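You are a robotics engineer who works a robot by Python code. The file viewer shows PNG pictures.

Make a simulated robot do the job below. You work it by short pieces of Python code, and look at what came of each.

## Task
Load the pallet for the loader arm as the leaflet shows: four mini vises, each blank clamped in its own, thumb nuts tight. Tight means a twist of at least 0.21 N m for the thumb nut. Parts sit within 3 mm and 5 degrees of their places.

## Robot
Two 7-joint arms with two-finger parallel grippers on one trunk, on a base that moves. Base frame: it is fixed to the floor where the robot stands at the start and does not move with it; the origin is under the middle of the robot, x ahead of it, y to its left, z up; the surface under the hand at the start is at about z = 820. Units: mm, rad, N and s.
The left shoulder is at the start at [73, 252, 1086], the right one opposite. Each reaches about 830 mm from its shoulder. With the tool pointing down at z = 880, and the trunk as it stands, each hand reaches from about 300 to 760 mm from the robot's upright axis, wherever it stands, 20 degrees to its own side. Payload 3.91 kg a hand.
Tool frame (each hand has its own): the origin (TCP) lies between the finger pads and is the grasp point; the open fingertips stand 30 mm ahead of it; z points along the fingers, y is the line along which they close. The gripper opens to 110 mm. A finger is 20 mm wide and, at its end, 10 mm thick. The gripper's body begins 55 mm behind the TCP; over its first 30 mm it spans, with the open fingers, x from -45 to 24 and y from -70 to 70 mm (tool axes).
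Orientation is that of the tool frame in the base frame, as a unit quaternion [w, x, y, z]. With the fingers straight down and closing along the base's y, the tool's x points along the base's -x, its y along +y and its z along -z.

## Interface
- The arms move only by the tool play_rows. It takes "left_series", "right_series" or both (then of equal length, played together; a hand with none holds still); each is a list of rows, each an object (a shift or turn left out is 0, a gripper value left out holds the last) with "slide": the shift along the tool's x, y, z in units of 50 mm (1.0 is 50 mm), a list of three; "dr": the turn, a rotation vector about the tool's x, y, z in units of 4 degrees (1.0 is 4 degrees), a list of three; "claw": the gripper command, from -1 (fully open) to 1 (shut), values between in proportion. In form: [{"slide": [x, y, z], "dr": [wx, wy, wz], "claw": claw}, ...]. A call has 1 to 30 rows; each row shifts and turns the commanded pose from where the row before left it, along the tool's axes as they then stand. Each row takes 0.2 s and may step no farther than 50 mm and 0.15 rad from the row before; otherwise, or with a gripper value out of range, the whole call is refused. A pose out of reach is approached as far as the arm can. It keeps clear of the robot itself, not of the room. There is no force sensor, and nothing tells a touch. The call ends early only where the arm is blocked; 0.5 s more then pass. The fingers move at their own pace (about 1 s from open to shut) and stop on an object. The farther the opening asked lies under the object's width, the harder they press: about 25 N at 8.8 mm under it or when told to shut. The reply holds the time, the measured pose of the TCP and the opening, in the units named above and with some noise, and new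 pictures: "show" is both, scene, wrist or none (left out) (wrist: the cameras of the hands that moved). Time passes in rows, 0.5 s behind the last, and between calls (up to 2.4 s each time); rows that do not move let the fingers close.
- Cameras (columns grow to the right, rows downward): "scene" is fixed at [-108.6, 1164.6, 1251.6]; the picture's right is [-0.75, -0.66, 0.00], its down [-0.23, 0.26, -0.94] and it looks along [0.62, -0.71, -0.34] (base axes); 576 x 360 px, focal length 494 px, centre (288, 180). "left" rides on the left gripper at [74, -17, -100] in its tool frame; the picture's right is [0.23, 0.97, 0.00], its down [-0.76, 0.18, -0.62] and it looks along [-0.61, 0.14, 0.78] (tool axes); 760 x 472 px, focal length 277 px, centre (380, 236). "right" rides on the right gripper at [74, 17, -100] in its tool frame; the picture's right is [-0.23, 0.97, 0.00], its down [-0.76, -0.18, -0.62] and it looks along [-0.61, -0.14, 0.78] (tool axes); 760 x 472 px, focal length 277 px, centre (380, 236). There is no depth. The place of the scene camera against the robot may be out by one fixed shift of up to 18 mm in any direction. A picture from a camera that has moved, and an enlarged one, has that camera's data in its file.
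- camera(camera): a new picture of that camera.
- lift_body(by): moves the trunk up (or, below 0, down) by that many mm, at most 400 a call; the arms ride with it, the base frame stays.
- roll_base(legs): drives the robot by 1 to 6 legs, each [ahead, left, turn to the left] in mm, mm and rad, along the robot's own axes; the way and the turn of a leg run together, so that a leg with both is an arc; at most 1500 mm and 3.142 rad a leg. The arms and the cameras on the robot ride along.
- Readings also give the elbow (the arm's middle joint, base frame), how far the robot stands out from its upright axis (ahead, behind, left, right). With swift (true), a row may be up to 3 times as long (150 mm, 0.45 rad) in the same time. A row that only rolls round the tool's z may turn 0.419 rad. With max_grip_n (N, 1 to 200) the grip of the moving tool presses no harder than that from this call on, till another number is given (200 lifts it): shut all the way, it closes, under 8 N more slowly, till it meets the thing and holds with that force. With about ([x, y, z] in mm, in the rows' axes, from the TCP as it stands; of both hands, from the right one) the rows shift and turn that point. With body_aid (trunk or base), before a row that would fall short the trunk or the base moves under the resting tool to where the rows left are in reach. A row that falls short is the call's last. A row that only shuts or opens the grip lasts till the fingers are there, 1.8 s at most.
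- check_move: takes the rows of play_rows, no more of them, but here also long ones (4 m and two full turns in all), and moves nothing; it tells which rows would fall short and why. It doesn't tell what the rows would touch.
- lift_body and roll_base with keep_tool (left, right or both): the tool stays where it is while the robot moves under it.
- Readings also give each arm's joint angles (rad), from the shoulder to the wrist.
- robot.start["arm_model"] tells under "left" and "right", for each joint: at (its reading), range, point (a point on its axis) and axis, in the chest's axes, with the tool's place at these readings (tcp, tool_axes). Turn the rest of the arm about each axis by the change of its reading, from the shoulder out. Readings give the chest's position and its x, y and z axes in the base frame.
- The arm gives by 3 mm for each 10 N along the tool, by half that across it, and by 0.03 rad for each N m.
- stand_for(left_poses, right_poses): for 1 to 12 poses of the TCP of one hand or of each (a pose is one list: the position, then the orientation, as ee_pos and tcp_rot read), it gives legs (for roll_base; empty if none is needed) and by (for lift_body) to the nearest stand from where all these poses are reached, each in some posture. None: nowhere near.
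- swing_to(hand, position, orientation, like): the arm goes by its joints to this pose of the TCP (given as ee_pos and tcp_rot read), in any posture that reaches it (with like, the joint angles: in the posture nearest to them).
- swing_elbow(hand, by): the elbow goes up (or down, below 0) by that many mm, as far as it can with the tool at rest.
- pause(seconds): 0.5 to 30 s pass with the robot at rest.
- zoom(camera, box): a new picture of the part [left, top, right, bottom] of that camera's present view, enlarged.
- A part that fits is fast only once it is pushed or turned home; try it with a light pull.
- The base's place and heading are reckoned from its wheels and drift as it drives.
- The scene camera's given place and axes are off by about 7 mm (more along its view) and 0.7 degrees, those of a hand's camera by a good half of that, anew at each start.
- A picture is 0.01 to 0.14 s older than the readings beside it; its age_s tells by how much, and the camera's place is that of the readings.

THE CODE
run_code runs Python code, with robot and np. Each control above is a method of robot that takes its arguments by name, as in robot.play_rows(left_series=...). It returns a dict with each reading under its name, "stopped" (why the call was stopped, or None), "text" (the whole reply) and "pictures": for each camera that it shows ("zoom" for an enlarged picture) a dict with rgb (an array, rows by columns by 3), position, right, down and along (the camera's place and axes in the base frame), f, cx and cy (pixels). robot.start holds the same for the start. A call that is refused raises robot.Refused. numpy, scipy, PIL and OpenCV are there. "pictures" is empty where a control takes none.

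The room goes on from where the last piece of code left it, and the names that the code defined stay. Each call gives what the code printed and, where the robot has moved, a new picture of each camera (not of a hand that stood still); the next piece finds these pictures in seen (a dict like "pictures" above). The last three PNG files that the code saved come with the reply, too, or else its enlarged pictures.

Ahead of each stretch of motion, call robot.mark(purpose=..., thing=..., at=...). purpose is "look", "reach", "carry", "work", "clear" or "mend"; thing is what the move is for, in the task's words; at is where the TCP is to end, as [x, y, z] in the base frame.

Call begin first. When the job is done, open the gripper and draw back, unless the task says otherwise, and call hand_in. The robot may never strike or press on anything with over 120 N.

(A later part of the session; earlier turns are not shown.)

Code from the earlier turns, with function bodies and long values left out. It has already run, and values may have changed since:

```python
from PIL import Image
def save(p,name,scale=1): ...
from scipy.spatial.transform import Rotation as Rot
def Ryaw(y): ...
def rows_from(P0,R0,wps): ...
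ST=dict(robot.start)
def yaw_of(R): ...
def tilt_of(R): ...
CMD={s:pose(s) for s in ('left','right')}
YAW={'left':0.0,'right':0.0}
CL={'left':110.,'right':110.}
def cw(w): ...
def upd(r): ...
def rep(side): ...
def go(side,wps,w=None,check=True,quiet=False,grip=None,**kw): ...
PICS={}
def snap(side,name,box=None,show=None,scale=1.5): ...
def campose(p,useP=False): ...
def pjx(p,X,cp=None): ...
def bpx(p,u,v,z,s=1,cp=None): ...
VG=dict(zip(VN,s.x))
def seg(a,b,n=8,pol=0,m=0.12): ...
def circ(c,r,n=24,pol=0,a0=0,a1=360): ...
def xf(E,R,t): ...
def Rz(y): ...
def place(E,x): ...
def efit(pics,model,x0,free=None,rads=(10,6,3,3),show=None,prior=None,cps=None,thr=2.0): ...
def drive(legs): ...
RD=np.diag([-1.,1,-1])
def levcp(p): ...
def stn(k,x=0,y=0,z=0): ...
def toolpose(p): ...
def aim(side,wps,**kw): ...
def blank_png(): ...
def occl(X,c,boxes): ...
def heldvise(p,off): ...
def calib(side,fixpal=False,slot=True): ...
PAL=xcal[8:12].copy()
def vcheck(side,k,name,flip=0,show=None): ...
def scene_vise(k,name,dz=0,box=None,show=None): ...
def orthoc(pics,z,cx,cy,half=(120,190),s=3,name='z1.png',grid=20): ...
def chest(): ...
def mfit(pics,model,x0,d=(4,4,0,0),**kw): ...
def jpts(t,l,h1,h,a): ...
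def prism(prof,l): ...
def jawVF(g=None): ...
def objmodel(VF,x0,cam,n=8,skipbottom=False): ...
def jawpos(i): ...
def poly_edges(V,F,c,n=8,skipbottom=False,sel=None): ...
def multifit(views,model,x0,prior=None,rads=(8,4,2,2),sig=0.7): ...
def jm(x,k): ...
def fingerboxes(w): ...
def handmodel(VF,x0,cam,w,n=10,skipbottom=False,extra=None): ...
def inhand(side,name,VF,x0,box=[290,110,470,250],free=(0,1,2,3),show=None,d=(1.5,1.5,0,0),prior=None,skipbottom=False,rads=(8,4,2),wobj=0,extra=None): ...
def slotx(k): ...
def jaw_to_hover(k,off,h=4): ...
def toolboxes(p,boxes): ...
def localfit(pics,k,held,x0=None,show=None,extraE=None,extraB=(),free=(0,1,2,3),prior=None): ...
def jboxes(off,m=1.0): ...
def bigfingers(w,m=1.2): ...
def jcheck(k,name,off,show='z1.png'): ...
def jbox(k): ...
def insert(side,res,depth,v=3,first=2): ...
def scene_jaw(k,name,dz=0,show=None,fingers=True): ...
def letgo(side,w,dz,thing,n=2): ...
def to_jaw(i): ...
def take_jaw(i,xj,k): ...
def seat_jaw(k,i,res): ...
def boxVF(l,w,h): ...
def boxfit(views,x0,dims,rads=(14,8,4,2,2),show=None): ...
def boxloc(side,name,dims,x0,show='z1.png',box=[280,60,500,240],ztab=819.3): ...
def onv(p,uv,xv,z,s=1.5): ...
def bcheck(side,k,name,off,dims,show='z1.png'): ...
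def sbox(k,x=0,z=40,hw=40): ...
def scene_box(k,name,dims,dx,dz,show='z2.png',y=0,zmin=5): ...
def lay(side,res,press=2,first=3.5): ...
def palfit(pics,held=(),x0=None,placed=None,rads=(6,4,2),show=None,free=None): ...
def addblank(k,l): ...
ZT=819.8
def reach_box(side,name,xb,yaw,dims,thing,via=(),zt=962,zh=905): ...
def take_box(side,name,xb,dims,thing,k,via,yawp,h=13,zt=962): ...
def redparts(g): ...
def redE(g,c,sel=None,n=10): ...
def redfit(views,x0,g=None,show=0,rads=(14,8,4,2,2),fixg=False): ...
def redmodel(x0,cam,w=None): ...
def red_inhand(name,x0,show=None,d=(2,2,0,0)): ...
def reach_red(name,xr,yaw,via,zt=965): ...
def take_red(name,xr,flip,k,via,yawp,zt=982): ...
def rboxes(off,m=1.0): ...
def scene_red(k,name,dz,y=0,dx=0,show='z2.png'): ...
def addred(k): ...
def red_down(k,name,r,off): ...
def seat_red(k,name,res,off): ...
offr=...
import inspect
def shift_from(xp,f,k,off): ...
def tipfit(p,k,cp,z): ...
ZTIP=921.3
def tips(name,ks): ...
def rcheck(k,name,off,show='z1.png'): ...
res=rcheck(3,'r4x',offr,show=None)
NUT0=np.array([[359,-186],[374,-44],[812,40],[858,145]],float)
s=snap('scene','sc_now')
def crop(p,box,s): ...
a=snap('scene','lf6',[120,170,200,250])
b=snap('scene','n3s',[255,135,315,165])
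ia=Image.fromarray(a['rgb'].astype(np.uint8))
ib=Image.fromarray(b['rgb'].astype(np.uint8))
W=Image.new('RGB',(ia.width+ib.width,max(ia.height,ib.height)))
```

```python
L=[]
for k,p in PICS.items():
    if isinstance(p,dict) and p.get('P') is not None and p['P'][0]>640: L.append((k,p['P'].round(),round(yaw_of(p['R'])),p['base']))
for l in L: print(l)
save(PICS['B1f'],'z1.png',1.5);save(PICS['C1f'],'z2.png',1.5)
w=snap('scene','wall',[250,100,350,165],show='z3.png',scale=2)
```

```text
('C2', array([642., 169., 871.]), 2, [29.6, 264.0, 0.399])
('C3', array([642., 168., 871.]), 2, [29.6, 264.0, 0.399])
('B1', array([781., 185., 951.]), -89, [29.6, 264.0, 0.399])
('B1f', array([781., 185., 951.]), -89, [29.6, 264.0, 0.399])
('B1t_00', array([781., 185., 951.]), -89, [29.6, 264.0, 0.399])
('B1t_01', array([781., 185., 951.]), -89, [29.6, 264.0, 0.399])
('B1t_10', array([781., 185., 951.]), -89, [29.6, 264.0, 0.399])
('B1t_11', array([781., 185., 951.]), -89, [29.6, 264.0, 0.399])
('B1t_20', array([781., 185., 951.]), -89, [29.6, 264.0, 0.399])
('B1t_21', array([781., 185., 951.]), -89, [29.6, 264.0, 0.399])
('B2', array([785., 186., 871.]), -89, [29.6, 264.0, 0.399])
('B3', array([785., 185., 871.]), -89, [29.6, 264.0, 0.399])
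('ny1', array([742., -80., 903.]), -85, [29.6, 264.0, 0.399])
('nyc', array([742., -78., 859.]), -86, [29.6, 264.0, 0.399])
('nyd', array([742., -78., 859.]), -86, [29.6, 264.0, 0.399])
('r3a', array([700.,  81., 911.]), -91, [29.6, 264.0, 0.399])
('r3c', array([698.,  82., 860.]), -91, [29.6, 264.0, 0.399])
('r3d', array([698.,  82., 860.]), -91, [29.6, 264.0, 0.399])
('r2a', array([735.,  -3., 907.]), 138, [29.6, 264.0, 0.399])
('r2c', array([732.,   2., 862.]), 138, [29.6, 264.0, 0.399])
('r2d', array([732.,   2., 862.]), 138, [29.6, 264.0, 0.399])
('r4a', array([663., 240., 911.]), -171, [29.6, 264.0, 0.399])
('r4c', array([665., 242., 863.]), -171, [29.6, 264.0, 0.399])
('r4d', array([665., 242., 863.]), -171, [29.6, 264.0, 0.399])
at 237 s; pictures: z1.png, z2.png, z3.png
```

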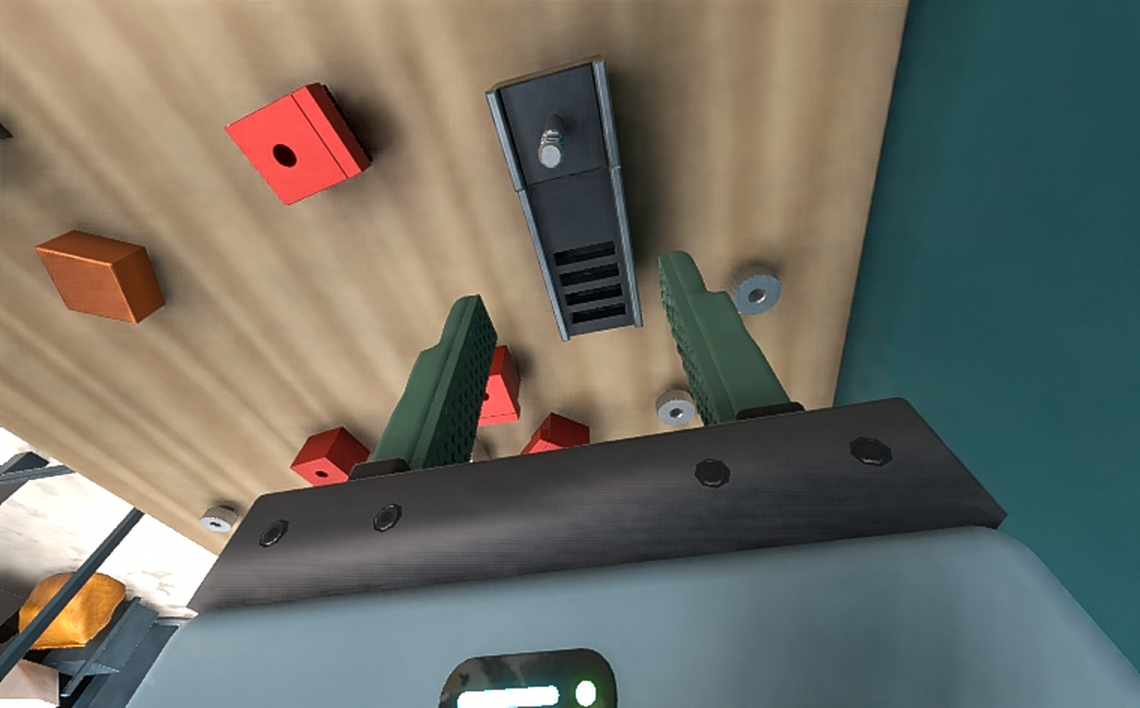

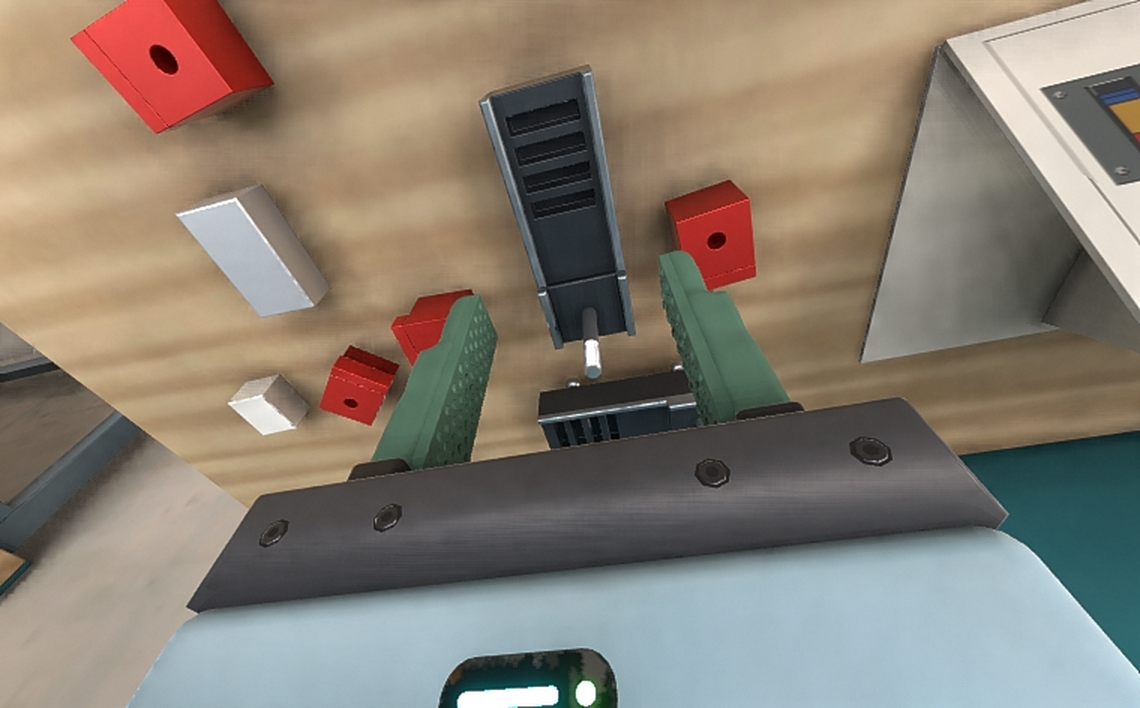

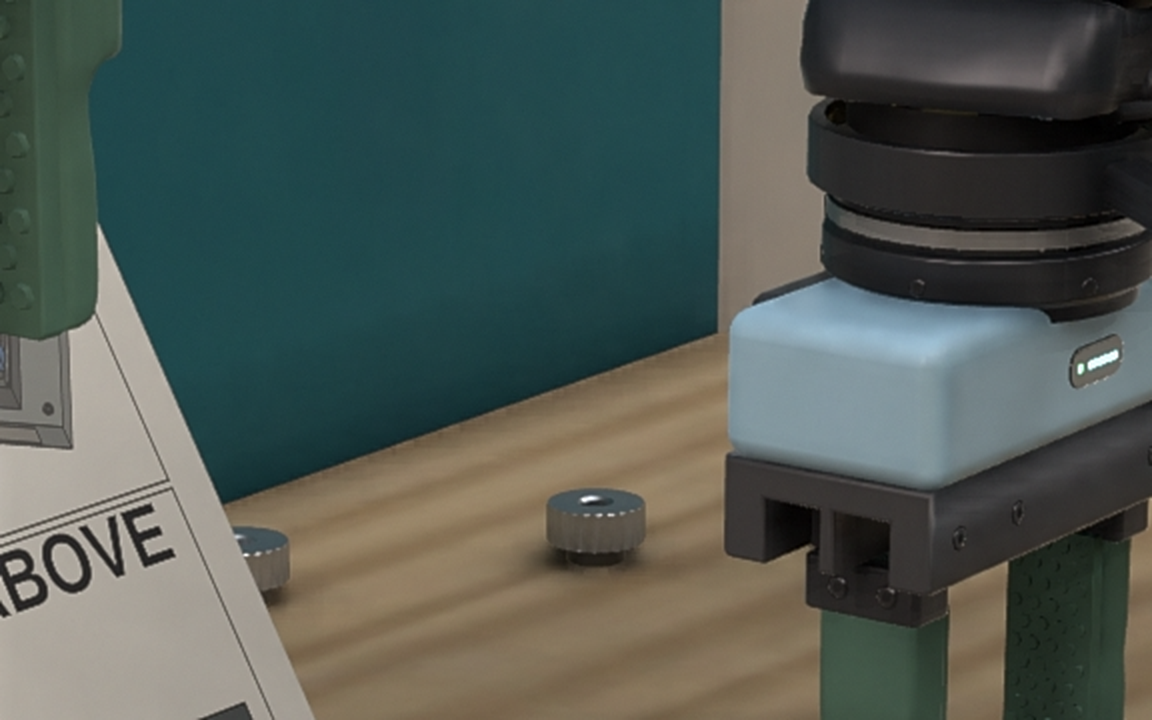

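```python
p=PICS['B1f']
for u,v in((909,3),(872,200),(834,398)): print('wall',bpx(p,u,v,ZT,1.5))
p=PICS['C1f']
for u,v in((962,456),(1138,431)): print('wall',bpx(p,u,v,ZT,1.5))
print('leaflet foot',bpx(p,861,361,ZT,1.5),bpx(p,942,42,ZT,1.5))
def nutE(g,c,sides=True,hole=True):
    """g=(R,h disc, r chamfer); origin at the top centre; c camera in the nut frame"""
    R,h,rc=g[:3];E=[circ([0,0,0],R,40)]
    if hole: E.append(circ([0,0,0],rc,20))
    if sides:
        a=np.degrees(np.arctan2(c[1],c[0]));d=np.hypot(c[0],c[1])
        if d>R*1.2:
            b=np.degrees(np.arccos(R/d));E.append(circ([0,0,-h],R,16,0,a-b+8,a+b))
            for s in(-1,1):
                q=R*np.array([np.cos(np.radians(a+s*b)),np.sin(np.radians(a+s*b))]);E.append(seg([*q,-h],[*q,0],4))
    return np.vstack(E)
def nutmodel(c,g=None,**kw):
    def m(x):
        gg=x[3:6] if len(x)>=6 else (g or NG)
        return xf(nutE(gg,c-np.array(x[:3]),**kw),np.eye(3),np.array(x[:3]))
    return m
NG=(13.5,11.5,5.0)
for nm,uv in(('B1t_11',(857/1.5,509/1.5)),('B1t_11',(1077/1.5,191/1.5)),('A1b',(271/1.5,223/1.5))):
    p=PICS[nm];X=bpx(p,*uv,835.8)
    x,info=efit([p],nutmodel(campose(p)[0]),np.r_[X,NG],free=[0,1,3,4,5],rads=(6,3,2),show='z1.png' if nm!='A1b' else 'z2.png');print(nm,x,info)
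p=PICS['wall'];X=bpx(p,596/2,502/2,835.8);print(X)
x,info=efit([p],nutmodel(campose(p)[0]),np.r_[X,NG],free=[0,1,3,4,5],rads=(4,2),show='z3.png');print(x,info)
print('n2',bpx(PICS['B1f'],216,523,835.8,1.5))
```

```text
wall [938.03 237.74 819.8 ]
wall [942.43 152.62 819.8 ]
wall [949.9   -4.02 819.8 ]
wall [927.22 472.57 819.8 ]
wall [919.15 606.22 819.8 ]
leaflet foot [791.99 357.01 819.8 ] [600.62 348.2  819.8 ]
B1t_11 [827.09  21.67 835.8   13.63  10.98   4.95] n=84/84 med=0.14px
B1t_11 [879.11 113.91 835.8   13.7   10.82   5.15] n=64/84 med=0.23px
A1b [371.48 -50.24 835.8   13.64  11.07   5.12] n=76/84 med=0.16px
[830.08  17.76 835.8 ]
[830.19  17.59 835.8   13.7   11.04   4.6 ] n=83/84 med=0.36px
n2 [376.36 -44.39 835.8 ]
at 237 s; pictures: z1.png, z2.png, z3.png
```

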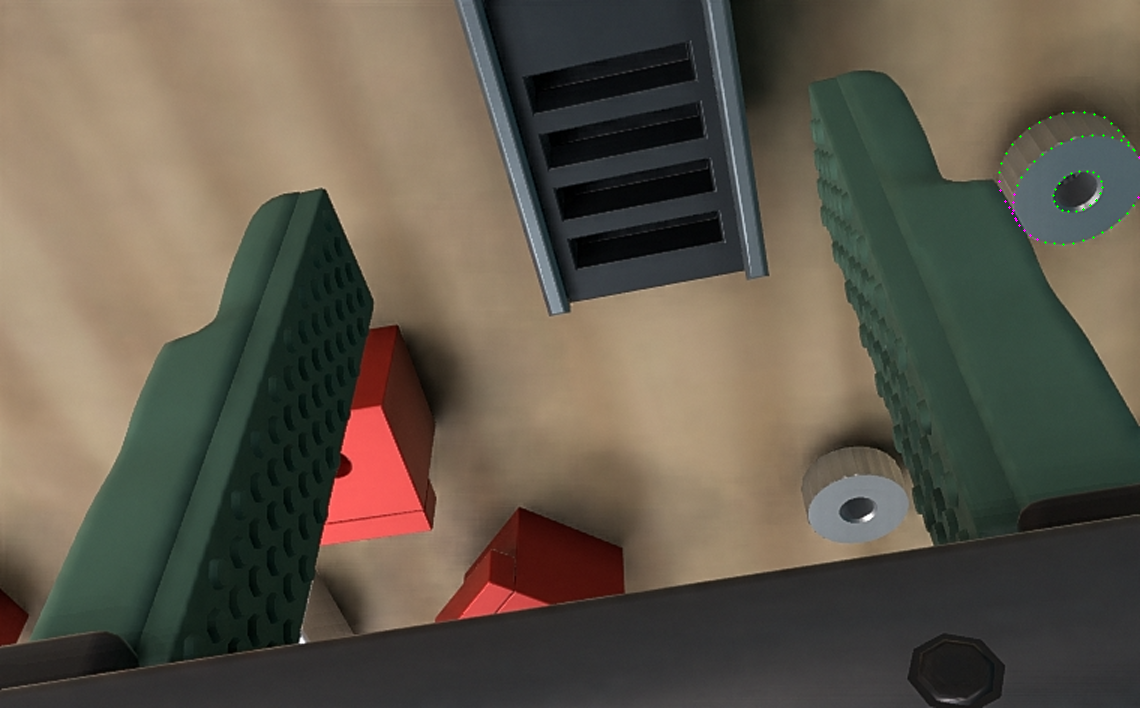

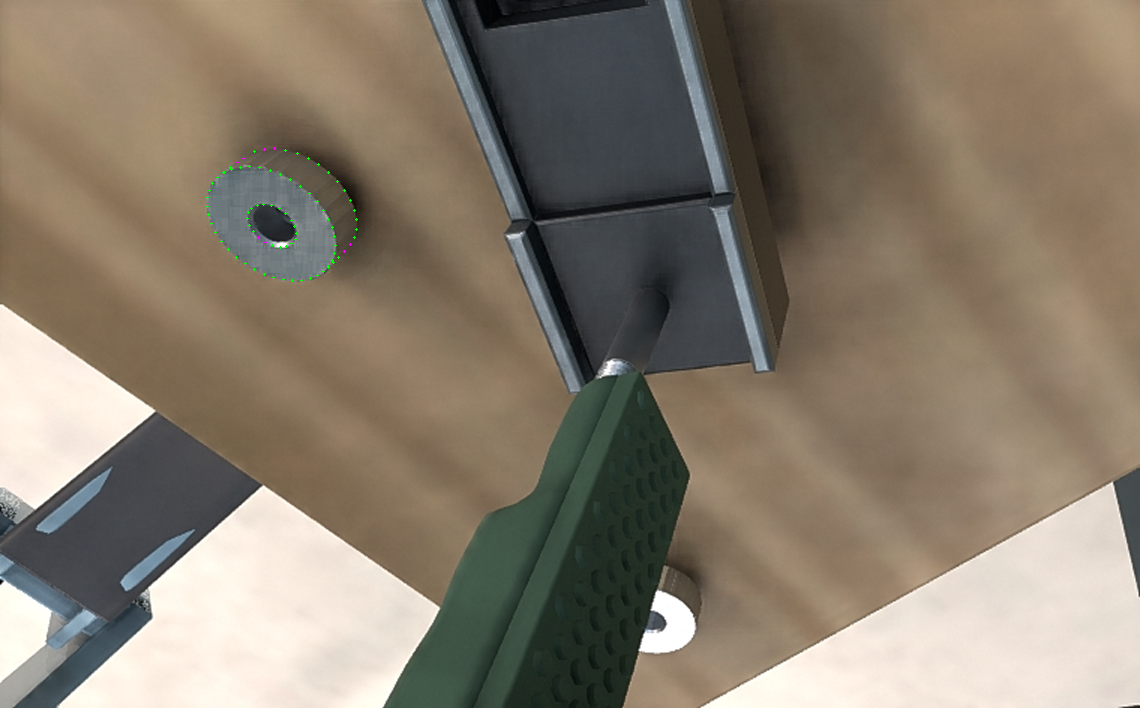

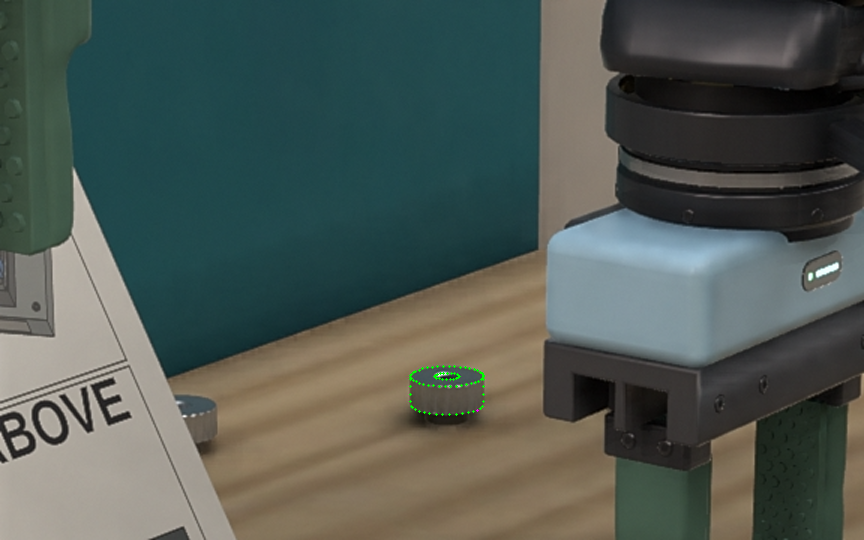

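```python
NG=(13.65,11.0,5.05);NH=16.0
NUT={3:np.array([827.1,21.7]),4:np.array([879.1,113.9]),2:np.array([376,-44.5]),1:np.array([359.,-186])}
def q7(x,y,z,yaw):
    q=Rot.from_matrix(Ryaw(yaw)).as_quat();return [float(x),float(y),float(z),float(q[3]),float(q[0]),float(q[1]),float(q[2])]
S=[stn(k,VG['xs'],0,0)[:2] for k in range(4)]
def sf(L):
    r=robot.stand_for(right_poses=L);return r['text']
print(sf([q7(*NUT[4],854,3),q7(*NUT[3],854,3),q7(*S[0],950,0),q7(*S[1],950,0)]))
print(sf([q7(*NUT[1],854,-60),q7(*NUT[2],854,-60),q7(*S[2],950,0),q7(*S[3],950,0)]))
print(sf([q7(*NUT[4],854,3),q7(*NUT[3],854,3),q7(*S[0],950,0),q7(*S[1],950,0),q7(*NUT[1],854,-60),q7(*NUT[2],854,-60),q7(*S[2],950,0),q7(*S[3],950,0)]))
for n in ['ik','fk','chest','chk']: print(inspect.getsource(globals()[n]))
print(ST)
print([ (j['range']) for j in robot.start['arm_model']['right']['joints']] if 'joints' in robot.start['arm_model']['right'] else robot.start['arm_model']['right'])
w=snap('scene','arm',[280,20,420,190],show='z1.png',scale=2)
```

```text
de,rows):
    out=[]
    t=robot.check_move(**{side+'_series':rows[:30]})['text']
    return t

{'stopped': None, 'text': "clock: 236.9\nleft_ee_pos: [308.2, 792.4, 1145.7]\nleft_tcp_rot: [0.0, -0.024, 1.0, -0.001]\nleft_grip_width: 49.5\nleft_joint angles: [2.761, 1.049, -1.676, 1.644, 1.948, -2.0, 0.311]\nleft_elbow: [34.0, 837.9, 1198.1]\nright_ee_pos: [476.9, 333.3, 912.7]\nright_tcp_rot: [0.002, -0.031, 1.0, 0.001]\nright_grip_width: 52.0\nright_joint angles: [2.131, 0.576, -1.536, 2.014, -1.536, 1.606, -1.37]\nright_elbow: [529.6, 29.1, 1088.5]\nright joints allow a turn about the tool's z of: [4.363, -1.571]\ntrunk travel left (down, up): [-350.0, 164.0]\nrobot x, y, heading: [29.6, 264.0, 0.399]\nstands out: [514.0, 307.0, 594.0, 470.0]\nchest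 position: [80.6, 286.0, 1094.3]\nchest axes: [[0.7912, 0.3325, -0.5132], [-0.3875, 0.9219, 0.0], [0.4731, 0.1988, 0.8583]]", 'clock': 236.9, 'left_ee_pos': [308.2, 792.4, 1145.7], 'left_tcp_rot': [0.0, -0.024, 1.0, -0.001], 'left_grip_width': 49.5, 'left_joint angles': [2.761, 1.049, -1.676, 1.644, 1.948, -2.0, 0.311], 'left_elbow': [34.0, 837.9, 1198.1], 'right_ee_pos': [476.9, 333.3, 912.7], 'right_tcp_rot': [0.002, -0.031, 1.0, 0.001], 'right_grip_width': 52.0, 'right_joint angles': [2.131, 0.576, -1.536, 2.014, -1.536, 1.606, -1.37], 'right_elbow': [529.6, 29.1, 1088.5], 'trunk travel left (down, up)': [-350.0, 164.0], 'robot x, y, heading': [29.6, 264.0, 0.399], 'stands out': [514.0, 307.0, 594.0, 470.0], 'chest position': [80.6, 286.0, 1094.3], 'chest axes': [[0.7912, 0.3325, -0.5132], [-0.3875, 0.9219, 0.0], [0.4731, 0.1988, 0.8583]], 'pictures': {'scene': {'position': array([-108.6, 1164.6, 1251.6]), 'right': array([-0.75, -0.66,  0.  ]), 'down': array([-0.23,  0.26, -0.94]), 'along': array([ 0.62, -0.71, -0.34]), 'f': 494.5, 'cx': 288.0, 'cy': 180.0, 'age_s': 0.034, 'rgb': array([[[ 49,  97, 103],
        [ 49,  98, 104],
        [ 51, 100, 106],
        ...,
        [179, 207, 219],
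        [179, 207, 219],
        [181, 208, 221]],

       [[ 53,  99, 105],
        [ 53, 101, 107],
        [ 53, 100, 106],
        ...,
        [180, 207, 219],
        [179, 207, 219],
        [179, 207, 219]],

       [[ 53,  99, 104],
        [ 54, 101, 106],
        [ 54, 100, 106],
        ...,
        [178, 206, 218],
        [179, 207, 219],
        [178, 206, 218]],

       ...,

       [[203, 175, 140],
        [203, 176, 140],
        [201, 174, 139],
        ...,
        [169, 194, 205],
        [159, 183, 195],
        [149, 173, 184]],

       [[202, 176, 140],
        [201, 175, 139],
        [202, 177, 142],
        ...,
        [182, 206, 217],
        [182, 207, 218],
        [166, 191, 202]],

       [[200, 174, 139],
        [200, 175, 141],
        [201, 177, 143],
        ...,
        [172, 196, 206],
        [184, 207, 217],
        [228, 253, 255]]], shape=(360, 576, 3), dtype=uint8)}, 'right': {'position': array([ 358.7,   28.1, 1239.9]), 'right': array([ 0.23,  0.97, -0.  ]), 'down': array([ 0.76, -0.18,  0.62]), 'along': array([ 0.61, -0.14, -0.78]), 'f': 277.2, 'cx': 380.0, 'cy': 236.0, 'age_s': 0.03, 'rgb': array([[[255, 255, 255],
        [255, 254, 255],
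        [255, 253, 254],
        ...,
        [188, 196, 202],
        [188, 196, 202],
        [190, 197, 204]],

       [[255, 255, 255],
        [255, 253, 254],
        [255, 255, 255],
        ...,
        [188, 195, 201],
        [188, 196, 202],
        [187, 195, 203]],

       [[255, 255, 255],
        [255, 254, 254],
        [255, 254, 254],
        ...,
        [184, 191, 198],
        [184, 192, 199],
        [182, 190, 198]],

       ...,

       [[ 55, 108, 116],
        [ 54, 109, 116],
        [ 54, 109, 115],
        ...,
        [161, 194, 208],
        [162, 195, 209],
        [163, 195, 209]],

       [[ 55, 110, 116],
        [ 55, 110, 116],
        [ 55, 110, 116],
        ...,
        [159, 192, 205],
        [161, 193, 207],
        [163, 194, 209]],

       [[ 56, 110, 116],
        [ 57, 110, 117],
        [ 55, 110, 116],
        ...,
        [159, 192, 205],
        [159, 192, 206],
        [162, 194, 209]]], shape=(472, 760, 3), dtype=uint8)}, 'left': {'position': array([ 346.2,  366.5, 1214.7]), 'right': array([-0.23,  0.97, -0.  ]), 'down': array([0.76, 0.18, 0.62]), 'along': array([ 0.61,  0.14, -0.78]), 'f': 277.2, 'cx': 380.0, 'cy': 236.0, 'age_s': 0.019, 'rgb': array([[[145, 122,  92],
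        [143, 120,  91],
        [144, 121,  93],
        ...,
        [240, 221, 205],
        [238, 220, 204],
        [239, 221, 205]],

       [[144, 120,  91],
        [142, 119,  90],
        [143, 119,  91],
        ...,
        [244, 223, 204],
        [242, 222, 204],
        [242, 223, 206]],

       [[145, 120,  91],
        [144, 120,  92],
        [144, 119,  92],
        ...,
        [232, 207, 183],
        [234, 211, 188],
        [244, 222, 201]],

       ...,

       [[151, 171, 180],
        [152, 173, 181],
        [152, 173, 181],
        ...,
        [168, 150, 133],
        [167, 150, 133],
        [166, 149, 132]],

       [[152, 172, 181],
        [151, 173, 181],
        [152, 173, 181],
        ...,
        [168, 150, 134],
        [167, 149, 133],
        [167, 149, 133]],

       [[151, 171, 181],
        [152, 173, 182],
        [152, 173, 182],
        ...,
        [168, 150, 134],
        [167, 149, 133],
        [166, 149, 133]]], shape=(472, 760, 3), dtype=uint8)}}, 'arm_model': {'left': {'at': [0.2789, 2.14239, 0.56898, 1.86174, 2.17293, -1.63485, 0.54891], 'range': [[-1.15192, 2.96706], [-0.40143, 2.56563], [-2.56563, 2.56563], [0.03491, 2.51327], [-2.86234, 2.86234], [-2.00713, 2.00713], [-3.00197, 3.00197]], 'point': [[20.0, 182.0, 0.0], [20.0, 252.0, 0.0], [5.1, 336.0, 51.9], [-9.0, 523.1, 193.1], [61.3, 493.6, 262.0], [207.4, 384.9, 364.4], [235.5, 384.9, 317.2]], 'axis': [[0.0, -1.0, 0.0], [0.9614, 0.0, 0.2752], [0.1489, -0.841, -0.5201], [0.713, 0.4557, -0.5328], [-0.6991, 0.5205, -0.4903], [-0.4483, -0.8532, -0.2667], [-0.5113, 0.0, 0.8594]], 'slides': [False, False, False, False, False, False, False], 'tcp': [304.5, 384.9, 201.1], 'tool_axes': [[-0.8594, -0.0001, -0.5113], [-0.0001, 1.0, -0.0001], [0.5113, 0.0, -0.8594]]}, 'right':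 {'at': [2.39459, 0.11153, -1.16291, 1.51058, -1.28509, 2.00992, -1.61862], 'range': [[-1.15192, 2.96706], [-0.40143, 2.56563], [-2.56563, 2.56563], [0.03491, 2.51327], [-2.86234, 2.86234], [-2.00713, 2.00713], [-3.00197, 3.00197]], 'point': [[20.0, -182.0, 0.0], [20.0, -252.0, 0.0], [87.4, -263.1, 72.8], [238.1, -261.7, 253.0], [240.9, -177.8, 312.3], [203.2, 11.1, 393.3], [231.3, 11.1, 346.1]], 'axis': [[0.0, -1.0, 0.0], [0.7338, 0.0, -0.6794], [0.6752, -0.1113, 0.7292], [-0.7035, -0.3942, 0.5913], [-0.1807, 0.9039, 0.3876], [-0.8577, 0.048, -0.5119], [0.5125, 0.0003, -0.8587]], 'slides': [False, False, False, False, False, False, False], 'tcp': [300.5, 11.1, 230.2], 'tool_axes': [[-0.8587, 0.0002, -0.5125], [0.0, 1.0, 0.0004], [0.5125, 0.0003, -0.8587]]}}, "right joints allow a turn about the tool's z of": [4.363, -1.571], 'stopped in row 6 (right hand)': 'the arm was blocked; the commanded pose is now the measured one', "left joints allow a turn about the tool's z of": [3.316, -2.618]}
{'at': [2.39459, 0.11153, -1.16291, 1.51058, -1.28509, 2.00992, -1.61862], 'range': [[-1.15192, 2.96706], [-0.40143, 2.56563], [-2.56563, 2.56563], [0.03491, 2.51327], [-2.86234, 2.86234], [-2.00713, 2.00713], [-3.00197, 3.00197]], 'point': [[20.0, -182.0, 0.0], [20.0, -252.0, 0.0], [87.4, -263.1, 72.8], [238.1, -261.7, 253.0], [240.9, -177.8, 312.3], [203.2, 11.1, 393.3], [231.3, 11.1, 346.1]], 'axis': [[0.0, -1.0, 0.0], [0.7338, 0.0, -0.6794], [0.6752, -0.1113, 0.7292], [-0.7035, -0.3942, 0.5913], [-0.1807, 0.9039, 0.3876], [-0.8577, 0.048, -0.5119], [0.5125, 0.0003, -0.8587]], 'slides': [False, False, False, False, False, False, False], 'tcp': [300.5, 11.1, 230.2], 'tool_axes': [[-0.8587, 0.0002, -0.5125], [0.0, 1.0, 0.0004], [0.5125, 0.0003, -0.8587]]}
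at 237 s; pictures: scene, z1.png
```

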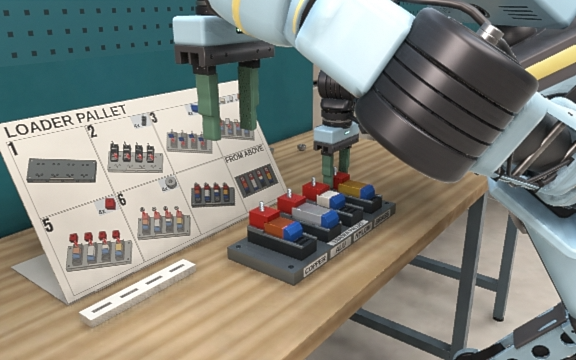

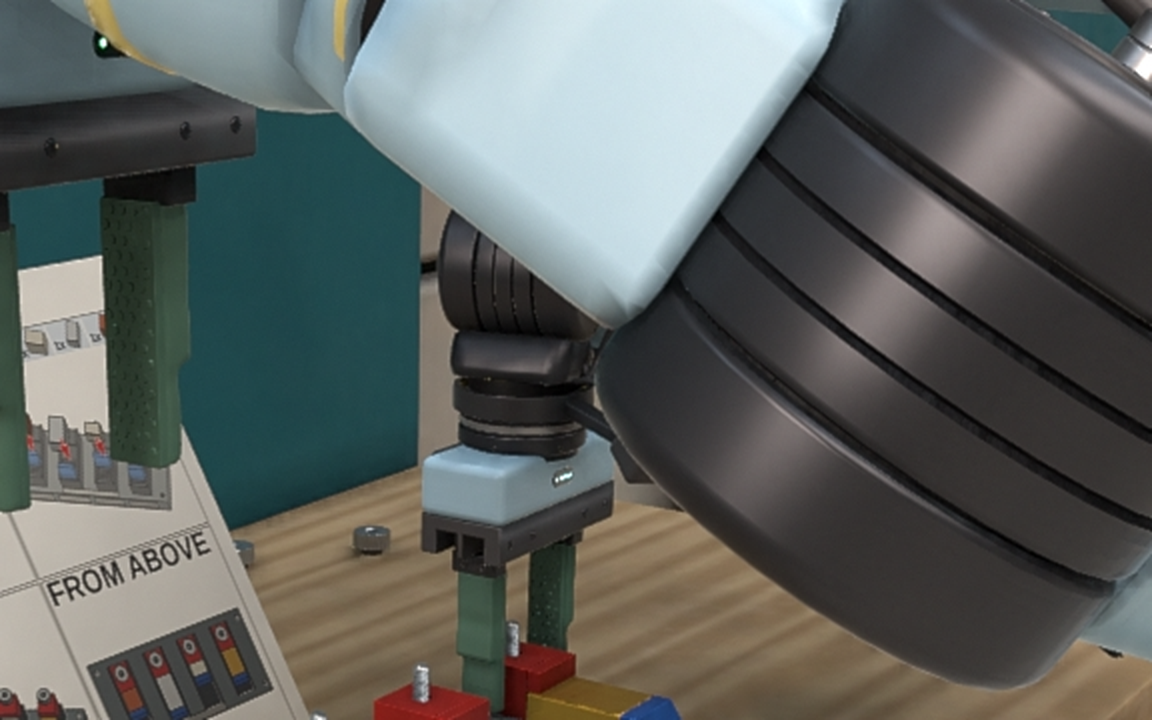

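```python
print(sf([q7(*NUT[4],854,3),q7(*NUT[3],854,3),q7(*S[0],950,0),q7(*S[1],950,0)])[:400])
print(sf([q7(*NUT[1],854,-60),q7(*NUT[2],854,-60),q7(*S[2],950,0),q7(*S[3],950,0)])[:400])
print(sf([q7(*NUT[4],854,3),q7(*NUT[3],854,3),q7(*S[0],950,0),q7(*S[1],950,0),q7(*NUT[1],854,-60),q7(*NUT[2],854,-60),q7(*S[2],950,0),q7(*S[3],950,0)])[:400])
blank_png()
```

```text
legs: [[225.0, 0.0, 0.0]]
by: 100.0
legs: []
by: 100.0
legs: [[75.0, 75.0, 0.0], [0.0, 0.0, 0.262]]
by: -100.0
at 237 s; pictures: scene, z1.png
```

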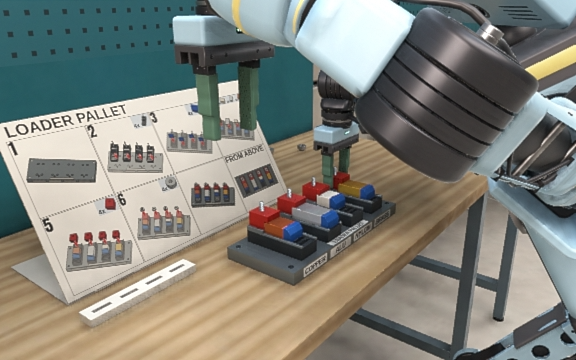

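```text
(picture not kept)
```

```python
P=CMD['right'][0]
robot.mark(purpose='clear',thing='red clamp',at=[float(P[0]),float(P[1]),968.])
ok=go('right',[(P[0],P[1],968,YAW['right'])],v=22)
if ok:
    robot.mark(purpose='reach',thing='thumb nut',at=[879.,114.,854.])
    drive([[85,0,0]])
    f=snap('right','F0f');held=toolboxes(f,bigfingers(f['w']))
    xp,info,E=palfit([f],held,show='z1.png',free=[0,1,3]);print(xp,info)
```

```text
right P [476.4 335.  970.7] yaw 3.55 tilt [0.23 0.01] err [-1.91 -0.63  2.7 ] w 52.0 q [ 2.24  0.57 -1.48  1.99 -1.41  1.68 -1.37] t 238.1
None [107.6, 301.3, 0.399] [159.8, 318.6, 1092.2]
left P [ 385.6  825.9 1146.7] yaw 2.86 tilt [ 0.   -0.11] err [0. 0. 0.] w 49.5 q [ 2.77  1.05 -1.67  1.64  1.95 -2.    0.31] t 239.7
right P [555.9 366.7 969.4] yaw 3.67 tilt [0.23 0.01] err [0. 0. 0.] w 52.0 q [ 2.24  0.57 -1.48  1.99 -1.41  1.67 -1.38] t 239.7
[428.53 455.51 844.2    2.82] n=56/197 med=0.06px score 53
at 240 s; pictures: scene, right, left, z1.png
```

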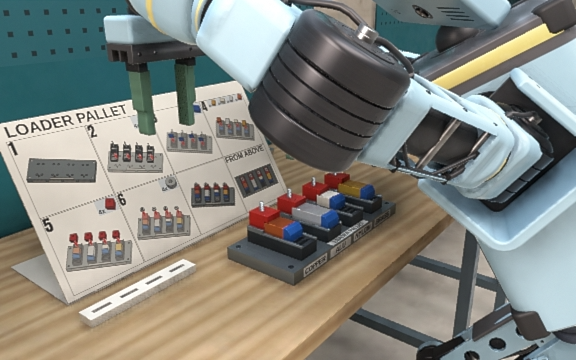

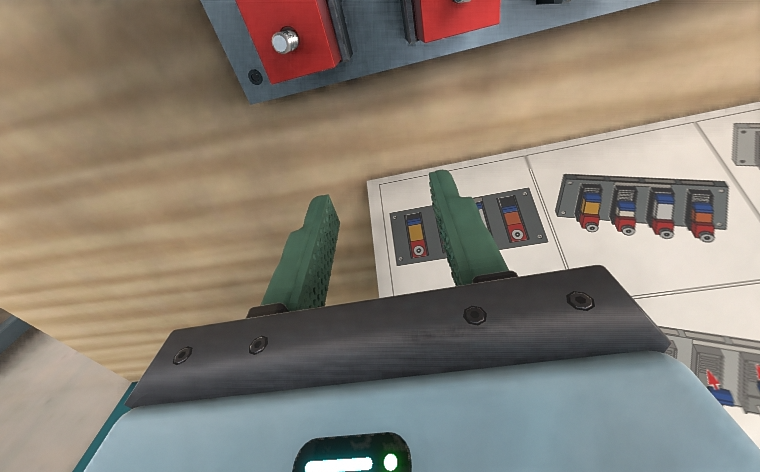

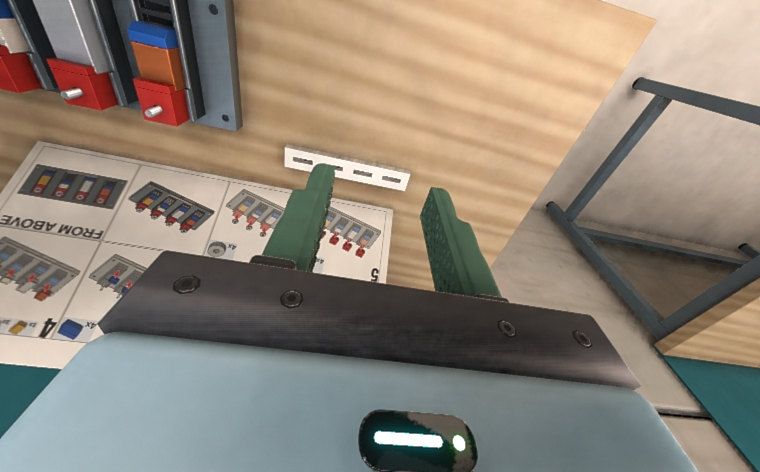

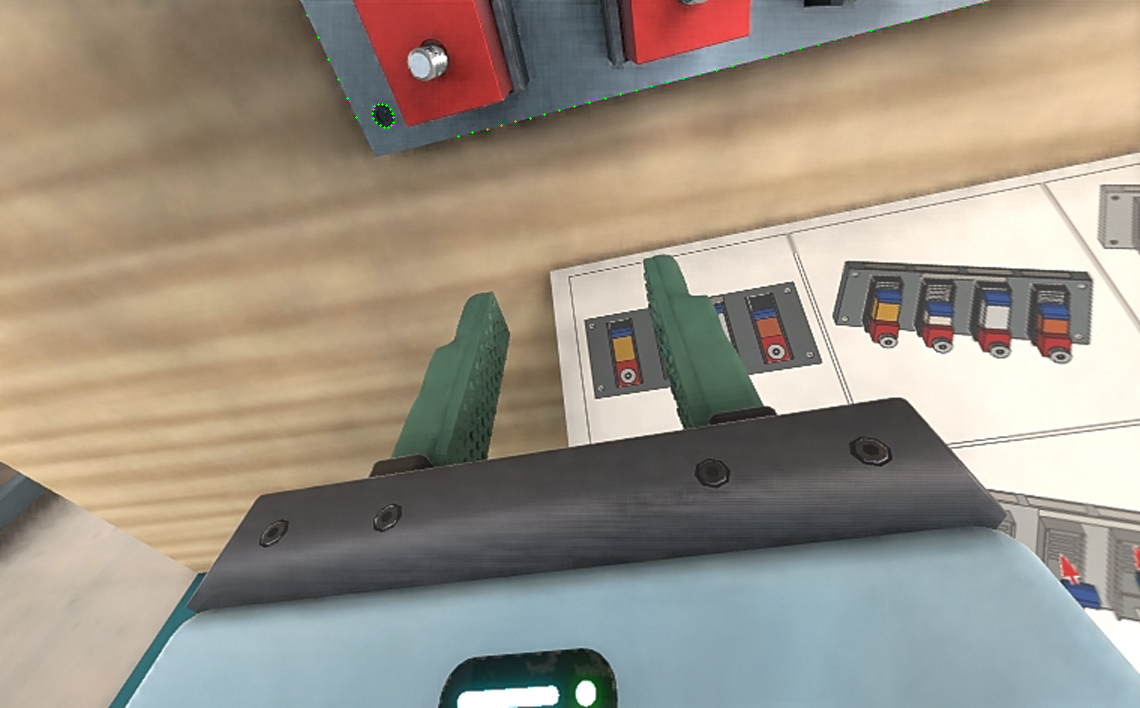

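```python
snap('right','lf_fin',[545,155,745,265],show='z2.png')
PAL[:2]=[428.35,455.2]
def nutfit(name,X0,zfree=False,show='z1.png',side='right',sides=True):
    """fit a nut's top centre in the world from an enlarged hand picture"""
    f=snap(side,name+'f');cp=campose(f);u=pjx(f,X0,cp)[0]
    d=np.linalg.norm(np.array(X0)-cp[0]);hw=int(max(64,277*38/d));hh=int(hw*472/760)
    x0=int(np.clip(u[0]-hw,0,760-2*hw));y0=int(np.clip(u[1]-hh,0,472-2*hh))
    p=snap(side,name,[x0,y0,x0+2*hw,y0+2*hh])
    B=toolboxes(f,fingerboxes(f['w']));sc=p['f']/d
    def mk(X):
        E=nutE(NG,cp[0]-np.array(X),sides=sides);E=E[~occl(E[:,:3]+np.array(X),cp[0],B)]
        return lambda x:xf(E,np.eye(3),np.array(x[:3]))
    x,info=mfit([p],mk(X0),X0,d=(3,3,0),free=[0,1],rads=(int(3*sc),int(1.5*sc),4),cps=[cp])
    x,info=efit([p],mk(x),x,free=[0,1,2] if zfree else [0,1],rads=(5,3,2),cps=[cp],show=show)
    Pt,Rt=toolpose(f);off=(Rt@RD).T@(x-Pt)
    print('nut',x,info,'in tool',off);return x,off
robot.mark(purpose='reach',thing='thumb nut',at=[879.,114.,854.])
ok=aim('right',[(615,240,950,2.9),(850,122,905,2.9),(876,114,888,2.9)],w=44,v=45,rad=[70,30])
if ok: X,off=nutfit('n4a',np.r_[NUT[4],ZT+NH])
```

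```text
right P [875.1 115.9 887.5] yaw 3.09 tilt [-0.22 -0.24] err [-2.21  2.05 -0.38] w 43.8 q [ 2.08  0.8  -1.52  0.9  -1.6   1.58 -2.69] t 242.5
nut [878.8 115.6 835.8] n=77/84 med=0.50px in tool [  4.55  -0.72 -51.24]
at 243 s; pictures: scene, right, z2.png, z1.png
```

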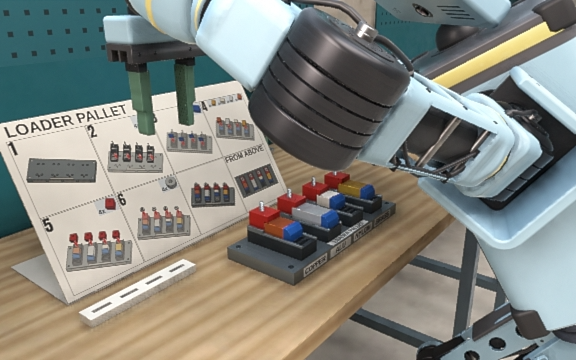

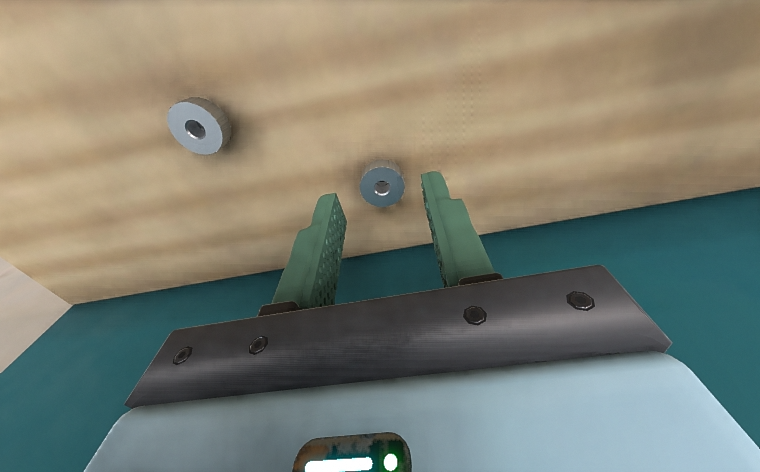

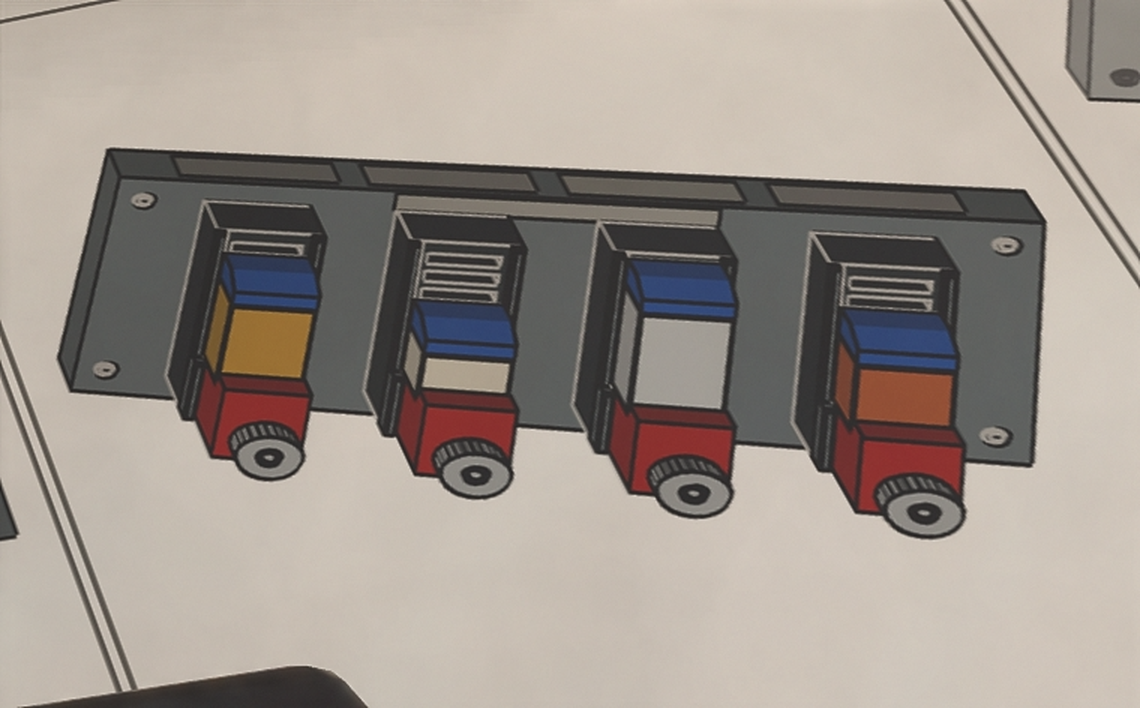

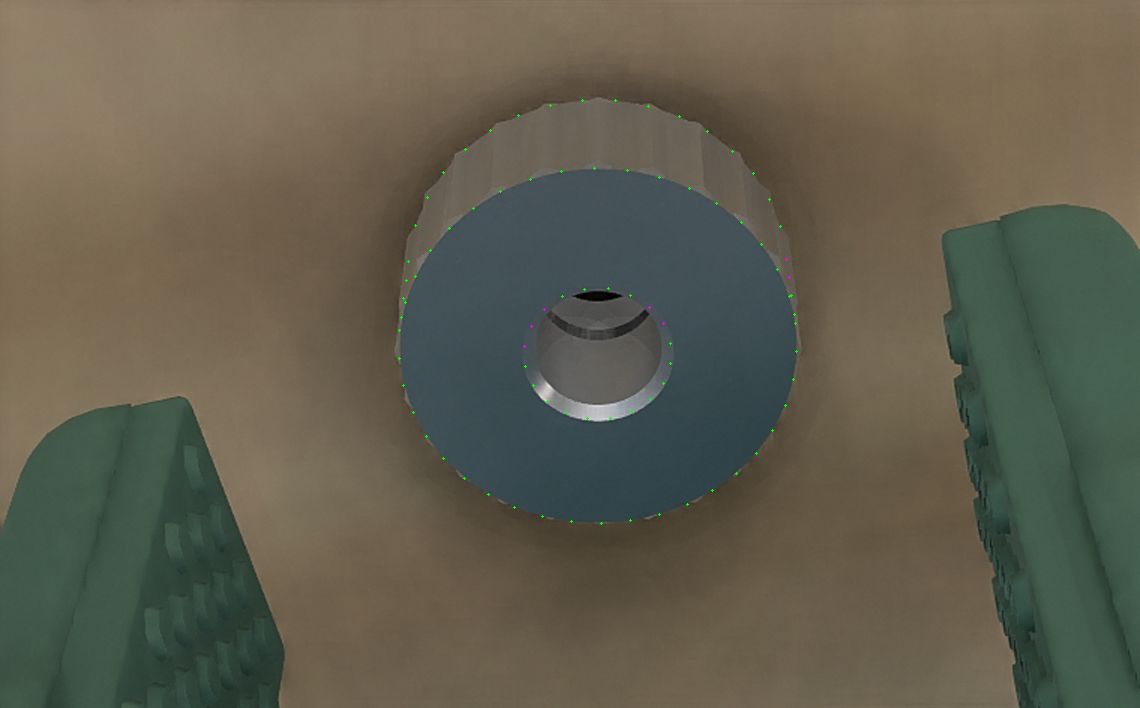

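```python
f=PICS['n4af'];print('wall',bpx(f,400,249,ZT),bpx(f,700,197,ZT))
X3,_=nutfit('n3pre',np.r_[NUT[3],ZT+NH],show=None);NUT[3]=X3[:2]
ZG=ZT+33.5
def down_on(X,name):
    Pt,Rt=toolpose(PICS[name+'f']);d=np.r_[X[:2],ZG]-Pt;P=CMD['right'][0]+d;y=YAW['right']
    return go('right',[(P[0],P[1],P[2]+20,y),(*P,y)],v=14,rad=8)
if down_on(X,'n4a'): X,off=nutfit('n4b',X,show='z1.png');Xz,offz=nutfit('n4b2',X,zfree=True,show=None)
```

```text
wall [943.81 118.72 819.8 ] [932.74 328.54 819.8 ]
nut [826.83  23.41 835.8 ] n=75/84 med=0.38px in tool [-52.26 -90.01 -51.8 ]
right P [879.4 114.3 853.2] yaw 3.09 tilt [-0.22 -0.24] err [-2.22  1.09 -0.92] w 43.8 q [ 2.02  0.77 -1.53  0.84 -1.61  1.52 -2.72] t 243.6
nut [879.57 113.63 835.8 ] n=74/84 med=0.45px in tool [ -0.91  -0.45 -17.23]
nut [879.33 113.67 836.22] n=74/84 med=0.37px in tool [ -1.16  -0.4  -16.8 ]
at 244 s; pictures: scene, right, z1.png
```

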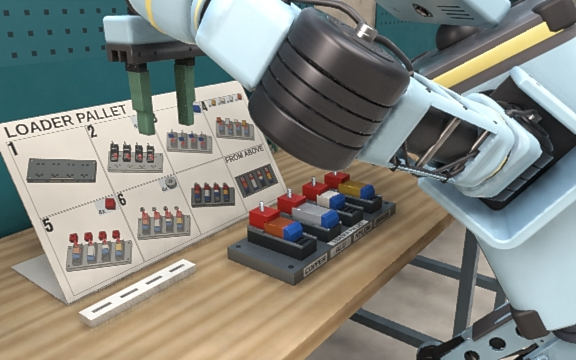

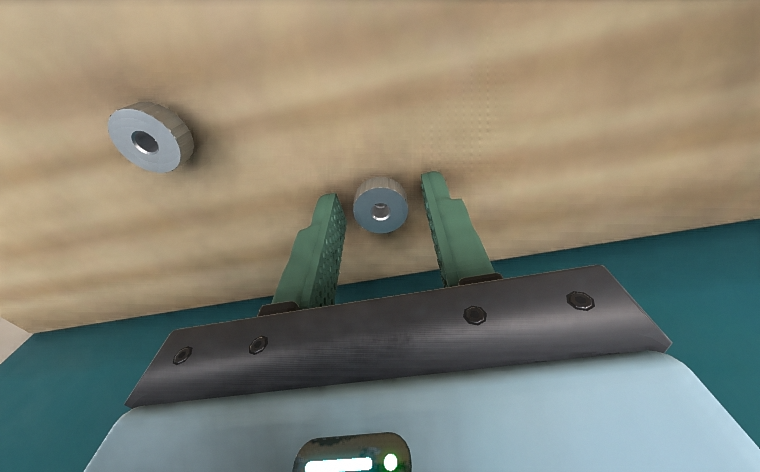

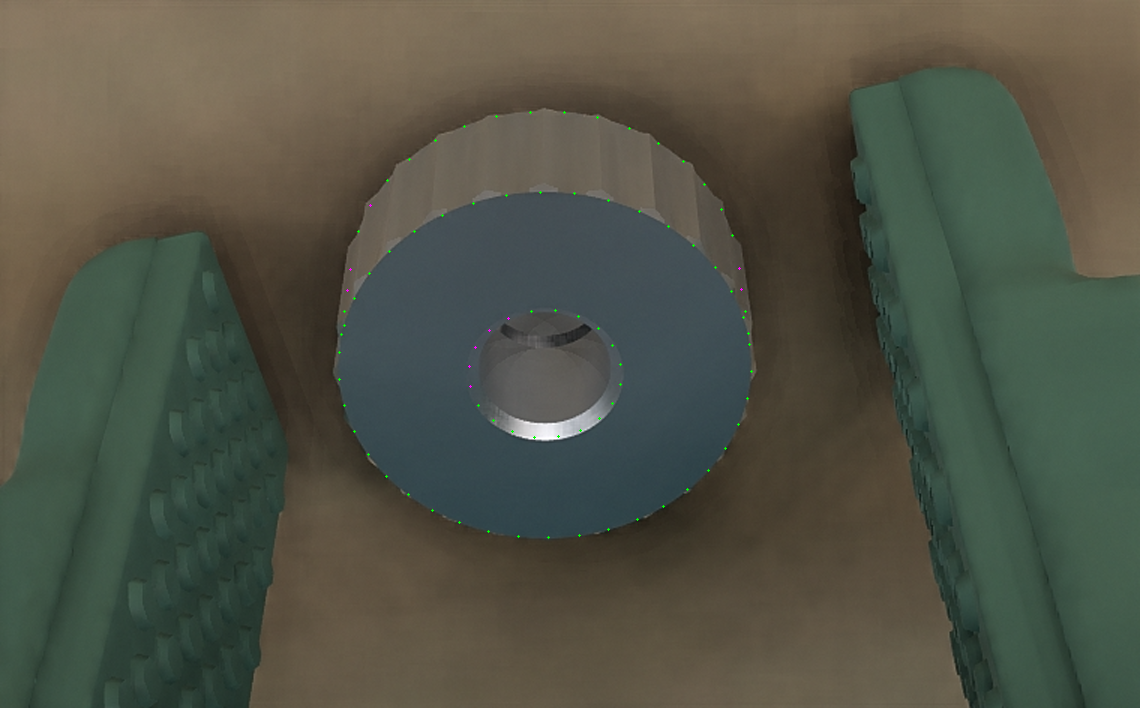

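```python
d=Rz(YAW['right'])@np.array([-1.0,-0.4,0])
rows=rows_from(*CMD['right'],[(CMD['right'][0]+d,CMD['right'][1])]);rows[0]['claw']=cw(36)
rows+=[{'claw':cw(16)}]
r=robot.play_rows(right_series=rows,max_grip_n=200);upd(r);CL['right']=16;CMD['right']=(CMD['right'][0]+d,CMD['right'][1]);rep('right');print(r['stopped'])
def nuthand(name,off0=(0,0,-17),show='z1.png',tilt=True):
    """held nut in the level tool frame: top centre and tilt"""
    p=snap('right',name,[316,170,444,250]);c,R=levcp(p);w=p['w']
    E=nutE(NG,c-np.array(off0[:3]));E=E[~occl(E[:,:3]+np.array(off0[:3]),c,fingerboxes(max(w,27.6)))]
    if w<30: E=E[np.abs(E[:,1])<NG[0]-0.7]
    m=lambda x:place(E,[x[0],x[1],x[2],0,x[3],x[4]])
    x,info=mfit([p],m,np.r_[off0[:3],0,0],d=(1.5,1.5,1.5),free=[0,1,2],rads=(12,6,3),cps=[(c,R)])
    x1,info1=efit([p],m,x,rads=(4,2,2),cps=[(c,R)],show=show)
    print('in hand',x[:3],info,'with tilt',x1,info1);return x[:3],x1
offn,_=nuthand('n4c')
```

```text
right P [878.3 113.6 852.8] yaw 3.09 tilt [0.23 0.01] err [-2.34  0.84 -1.32] w 26.6 q [ 2.02  0.78 -1.52  0.86 -1.61  1.51 -2.71] t 244.5
None
in hand [ -0.23  -0.09 -17.09] n=62/68 med=0.46px score 35 with tilt [ -0.35  -0.06 -16.89   0.     0.4 ] n=60/68 med=0.34px
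at 245 s; pictures: scene, right, z1.png
```

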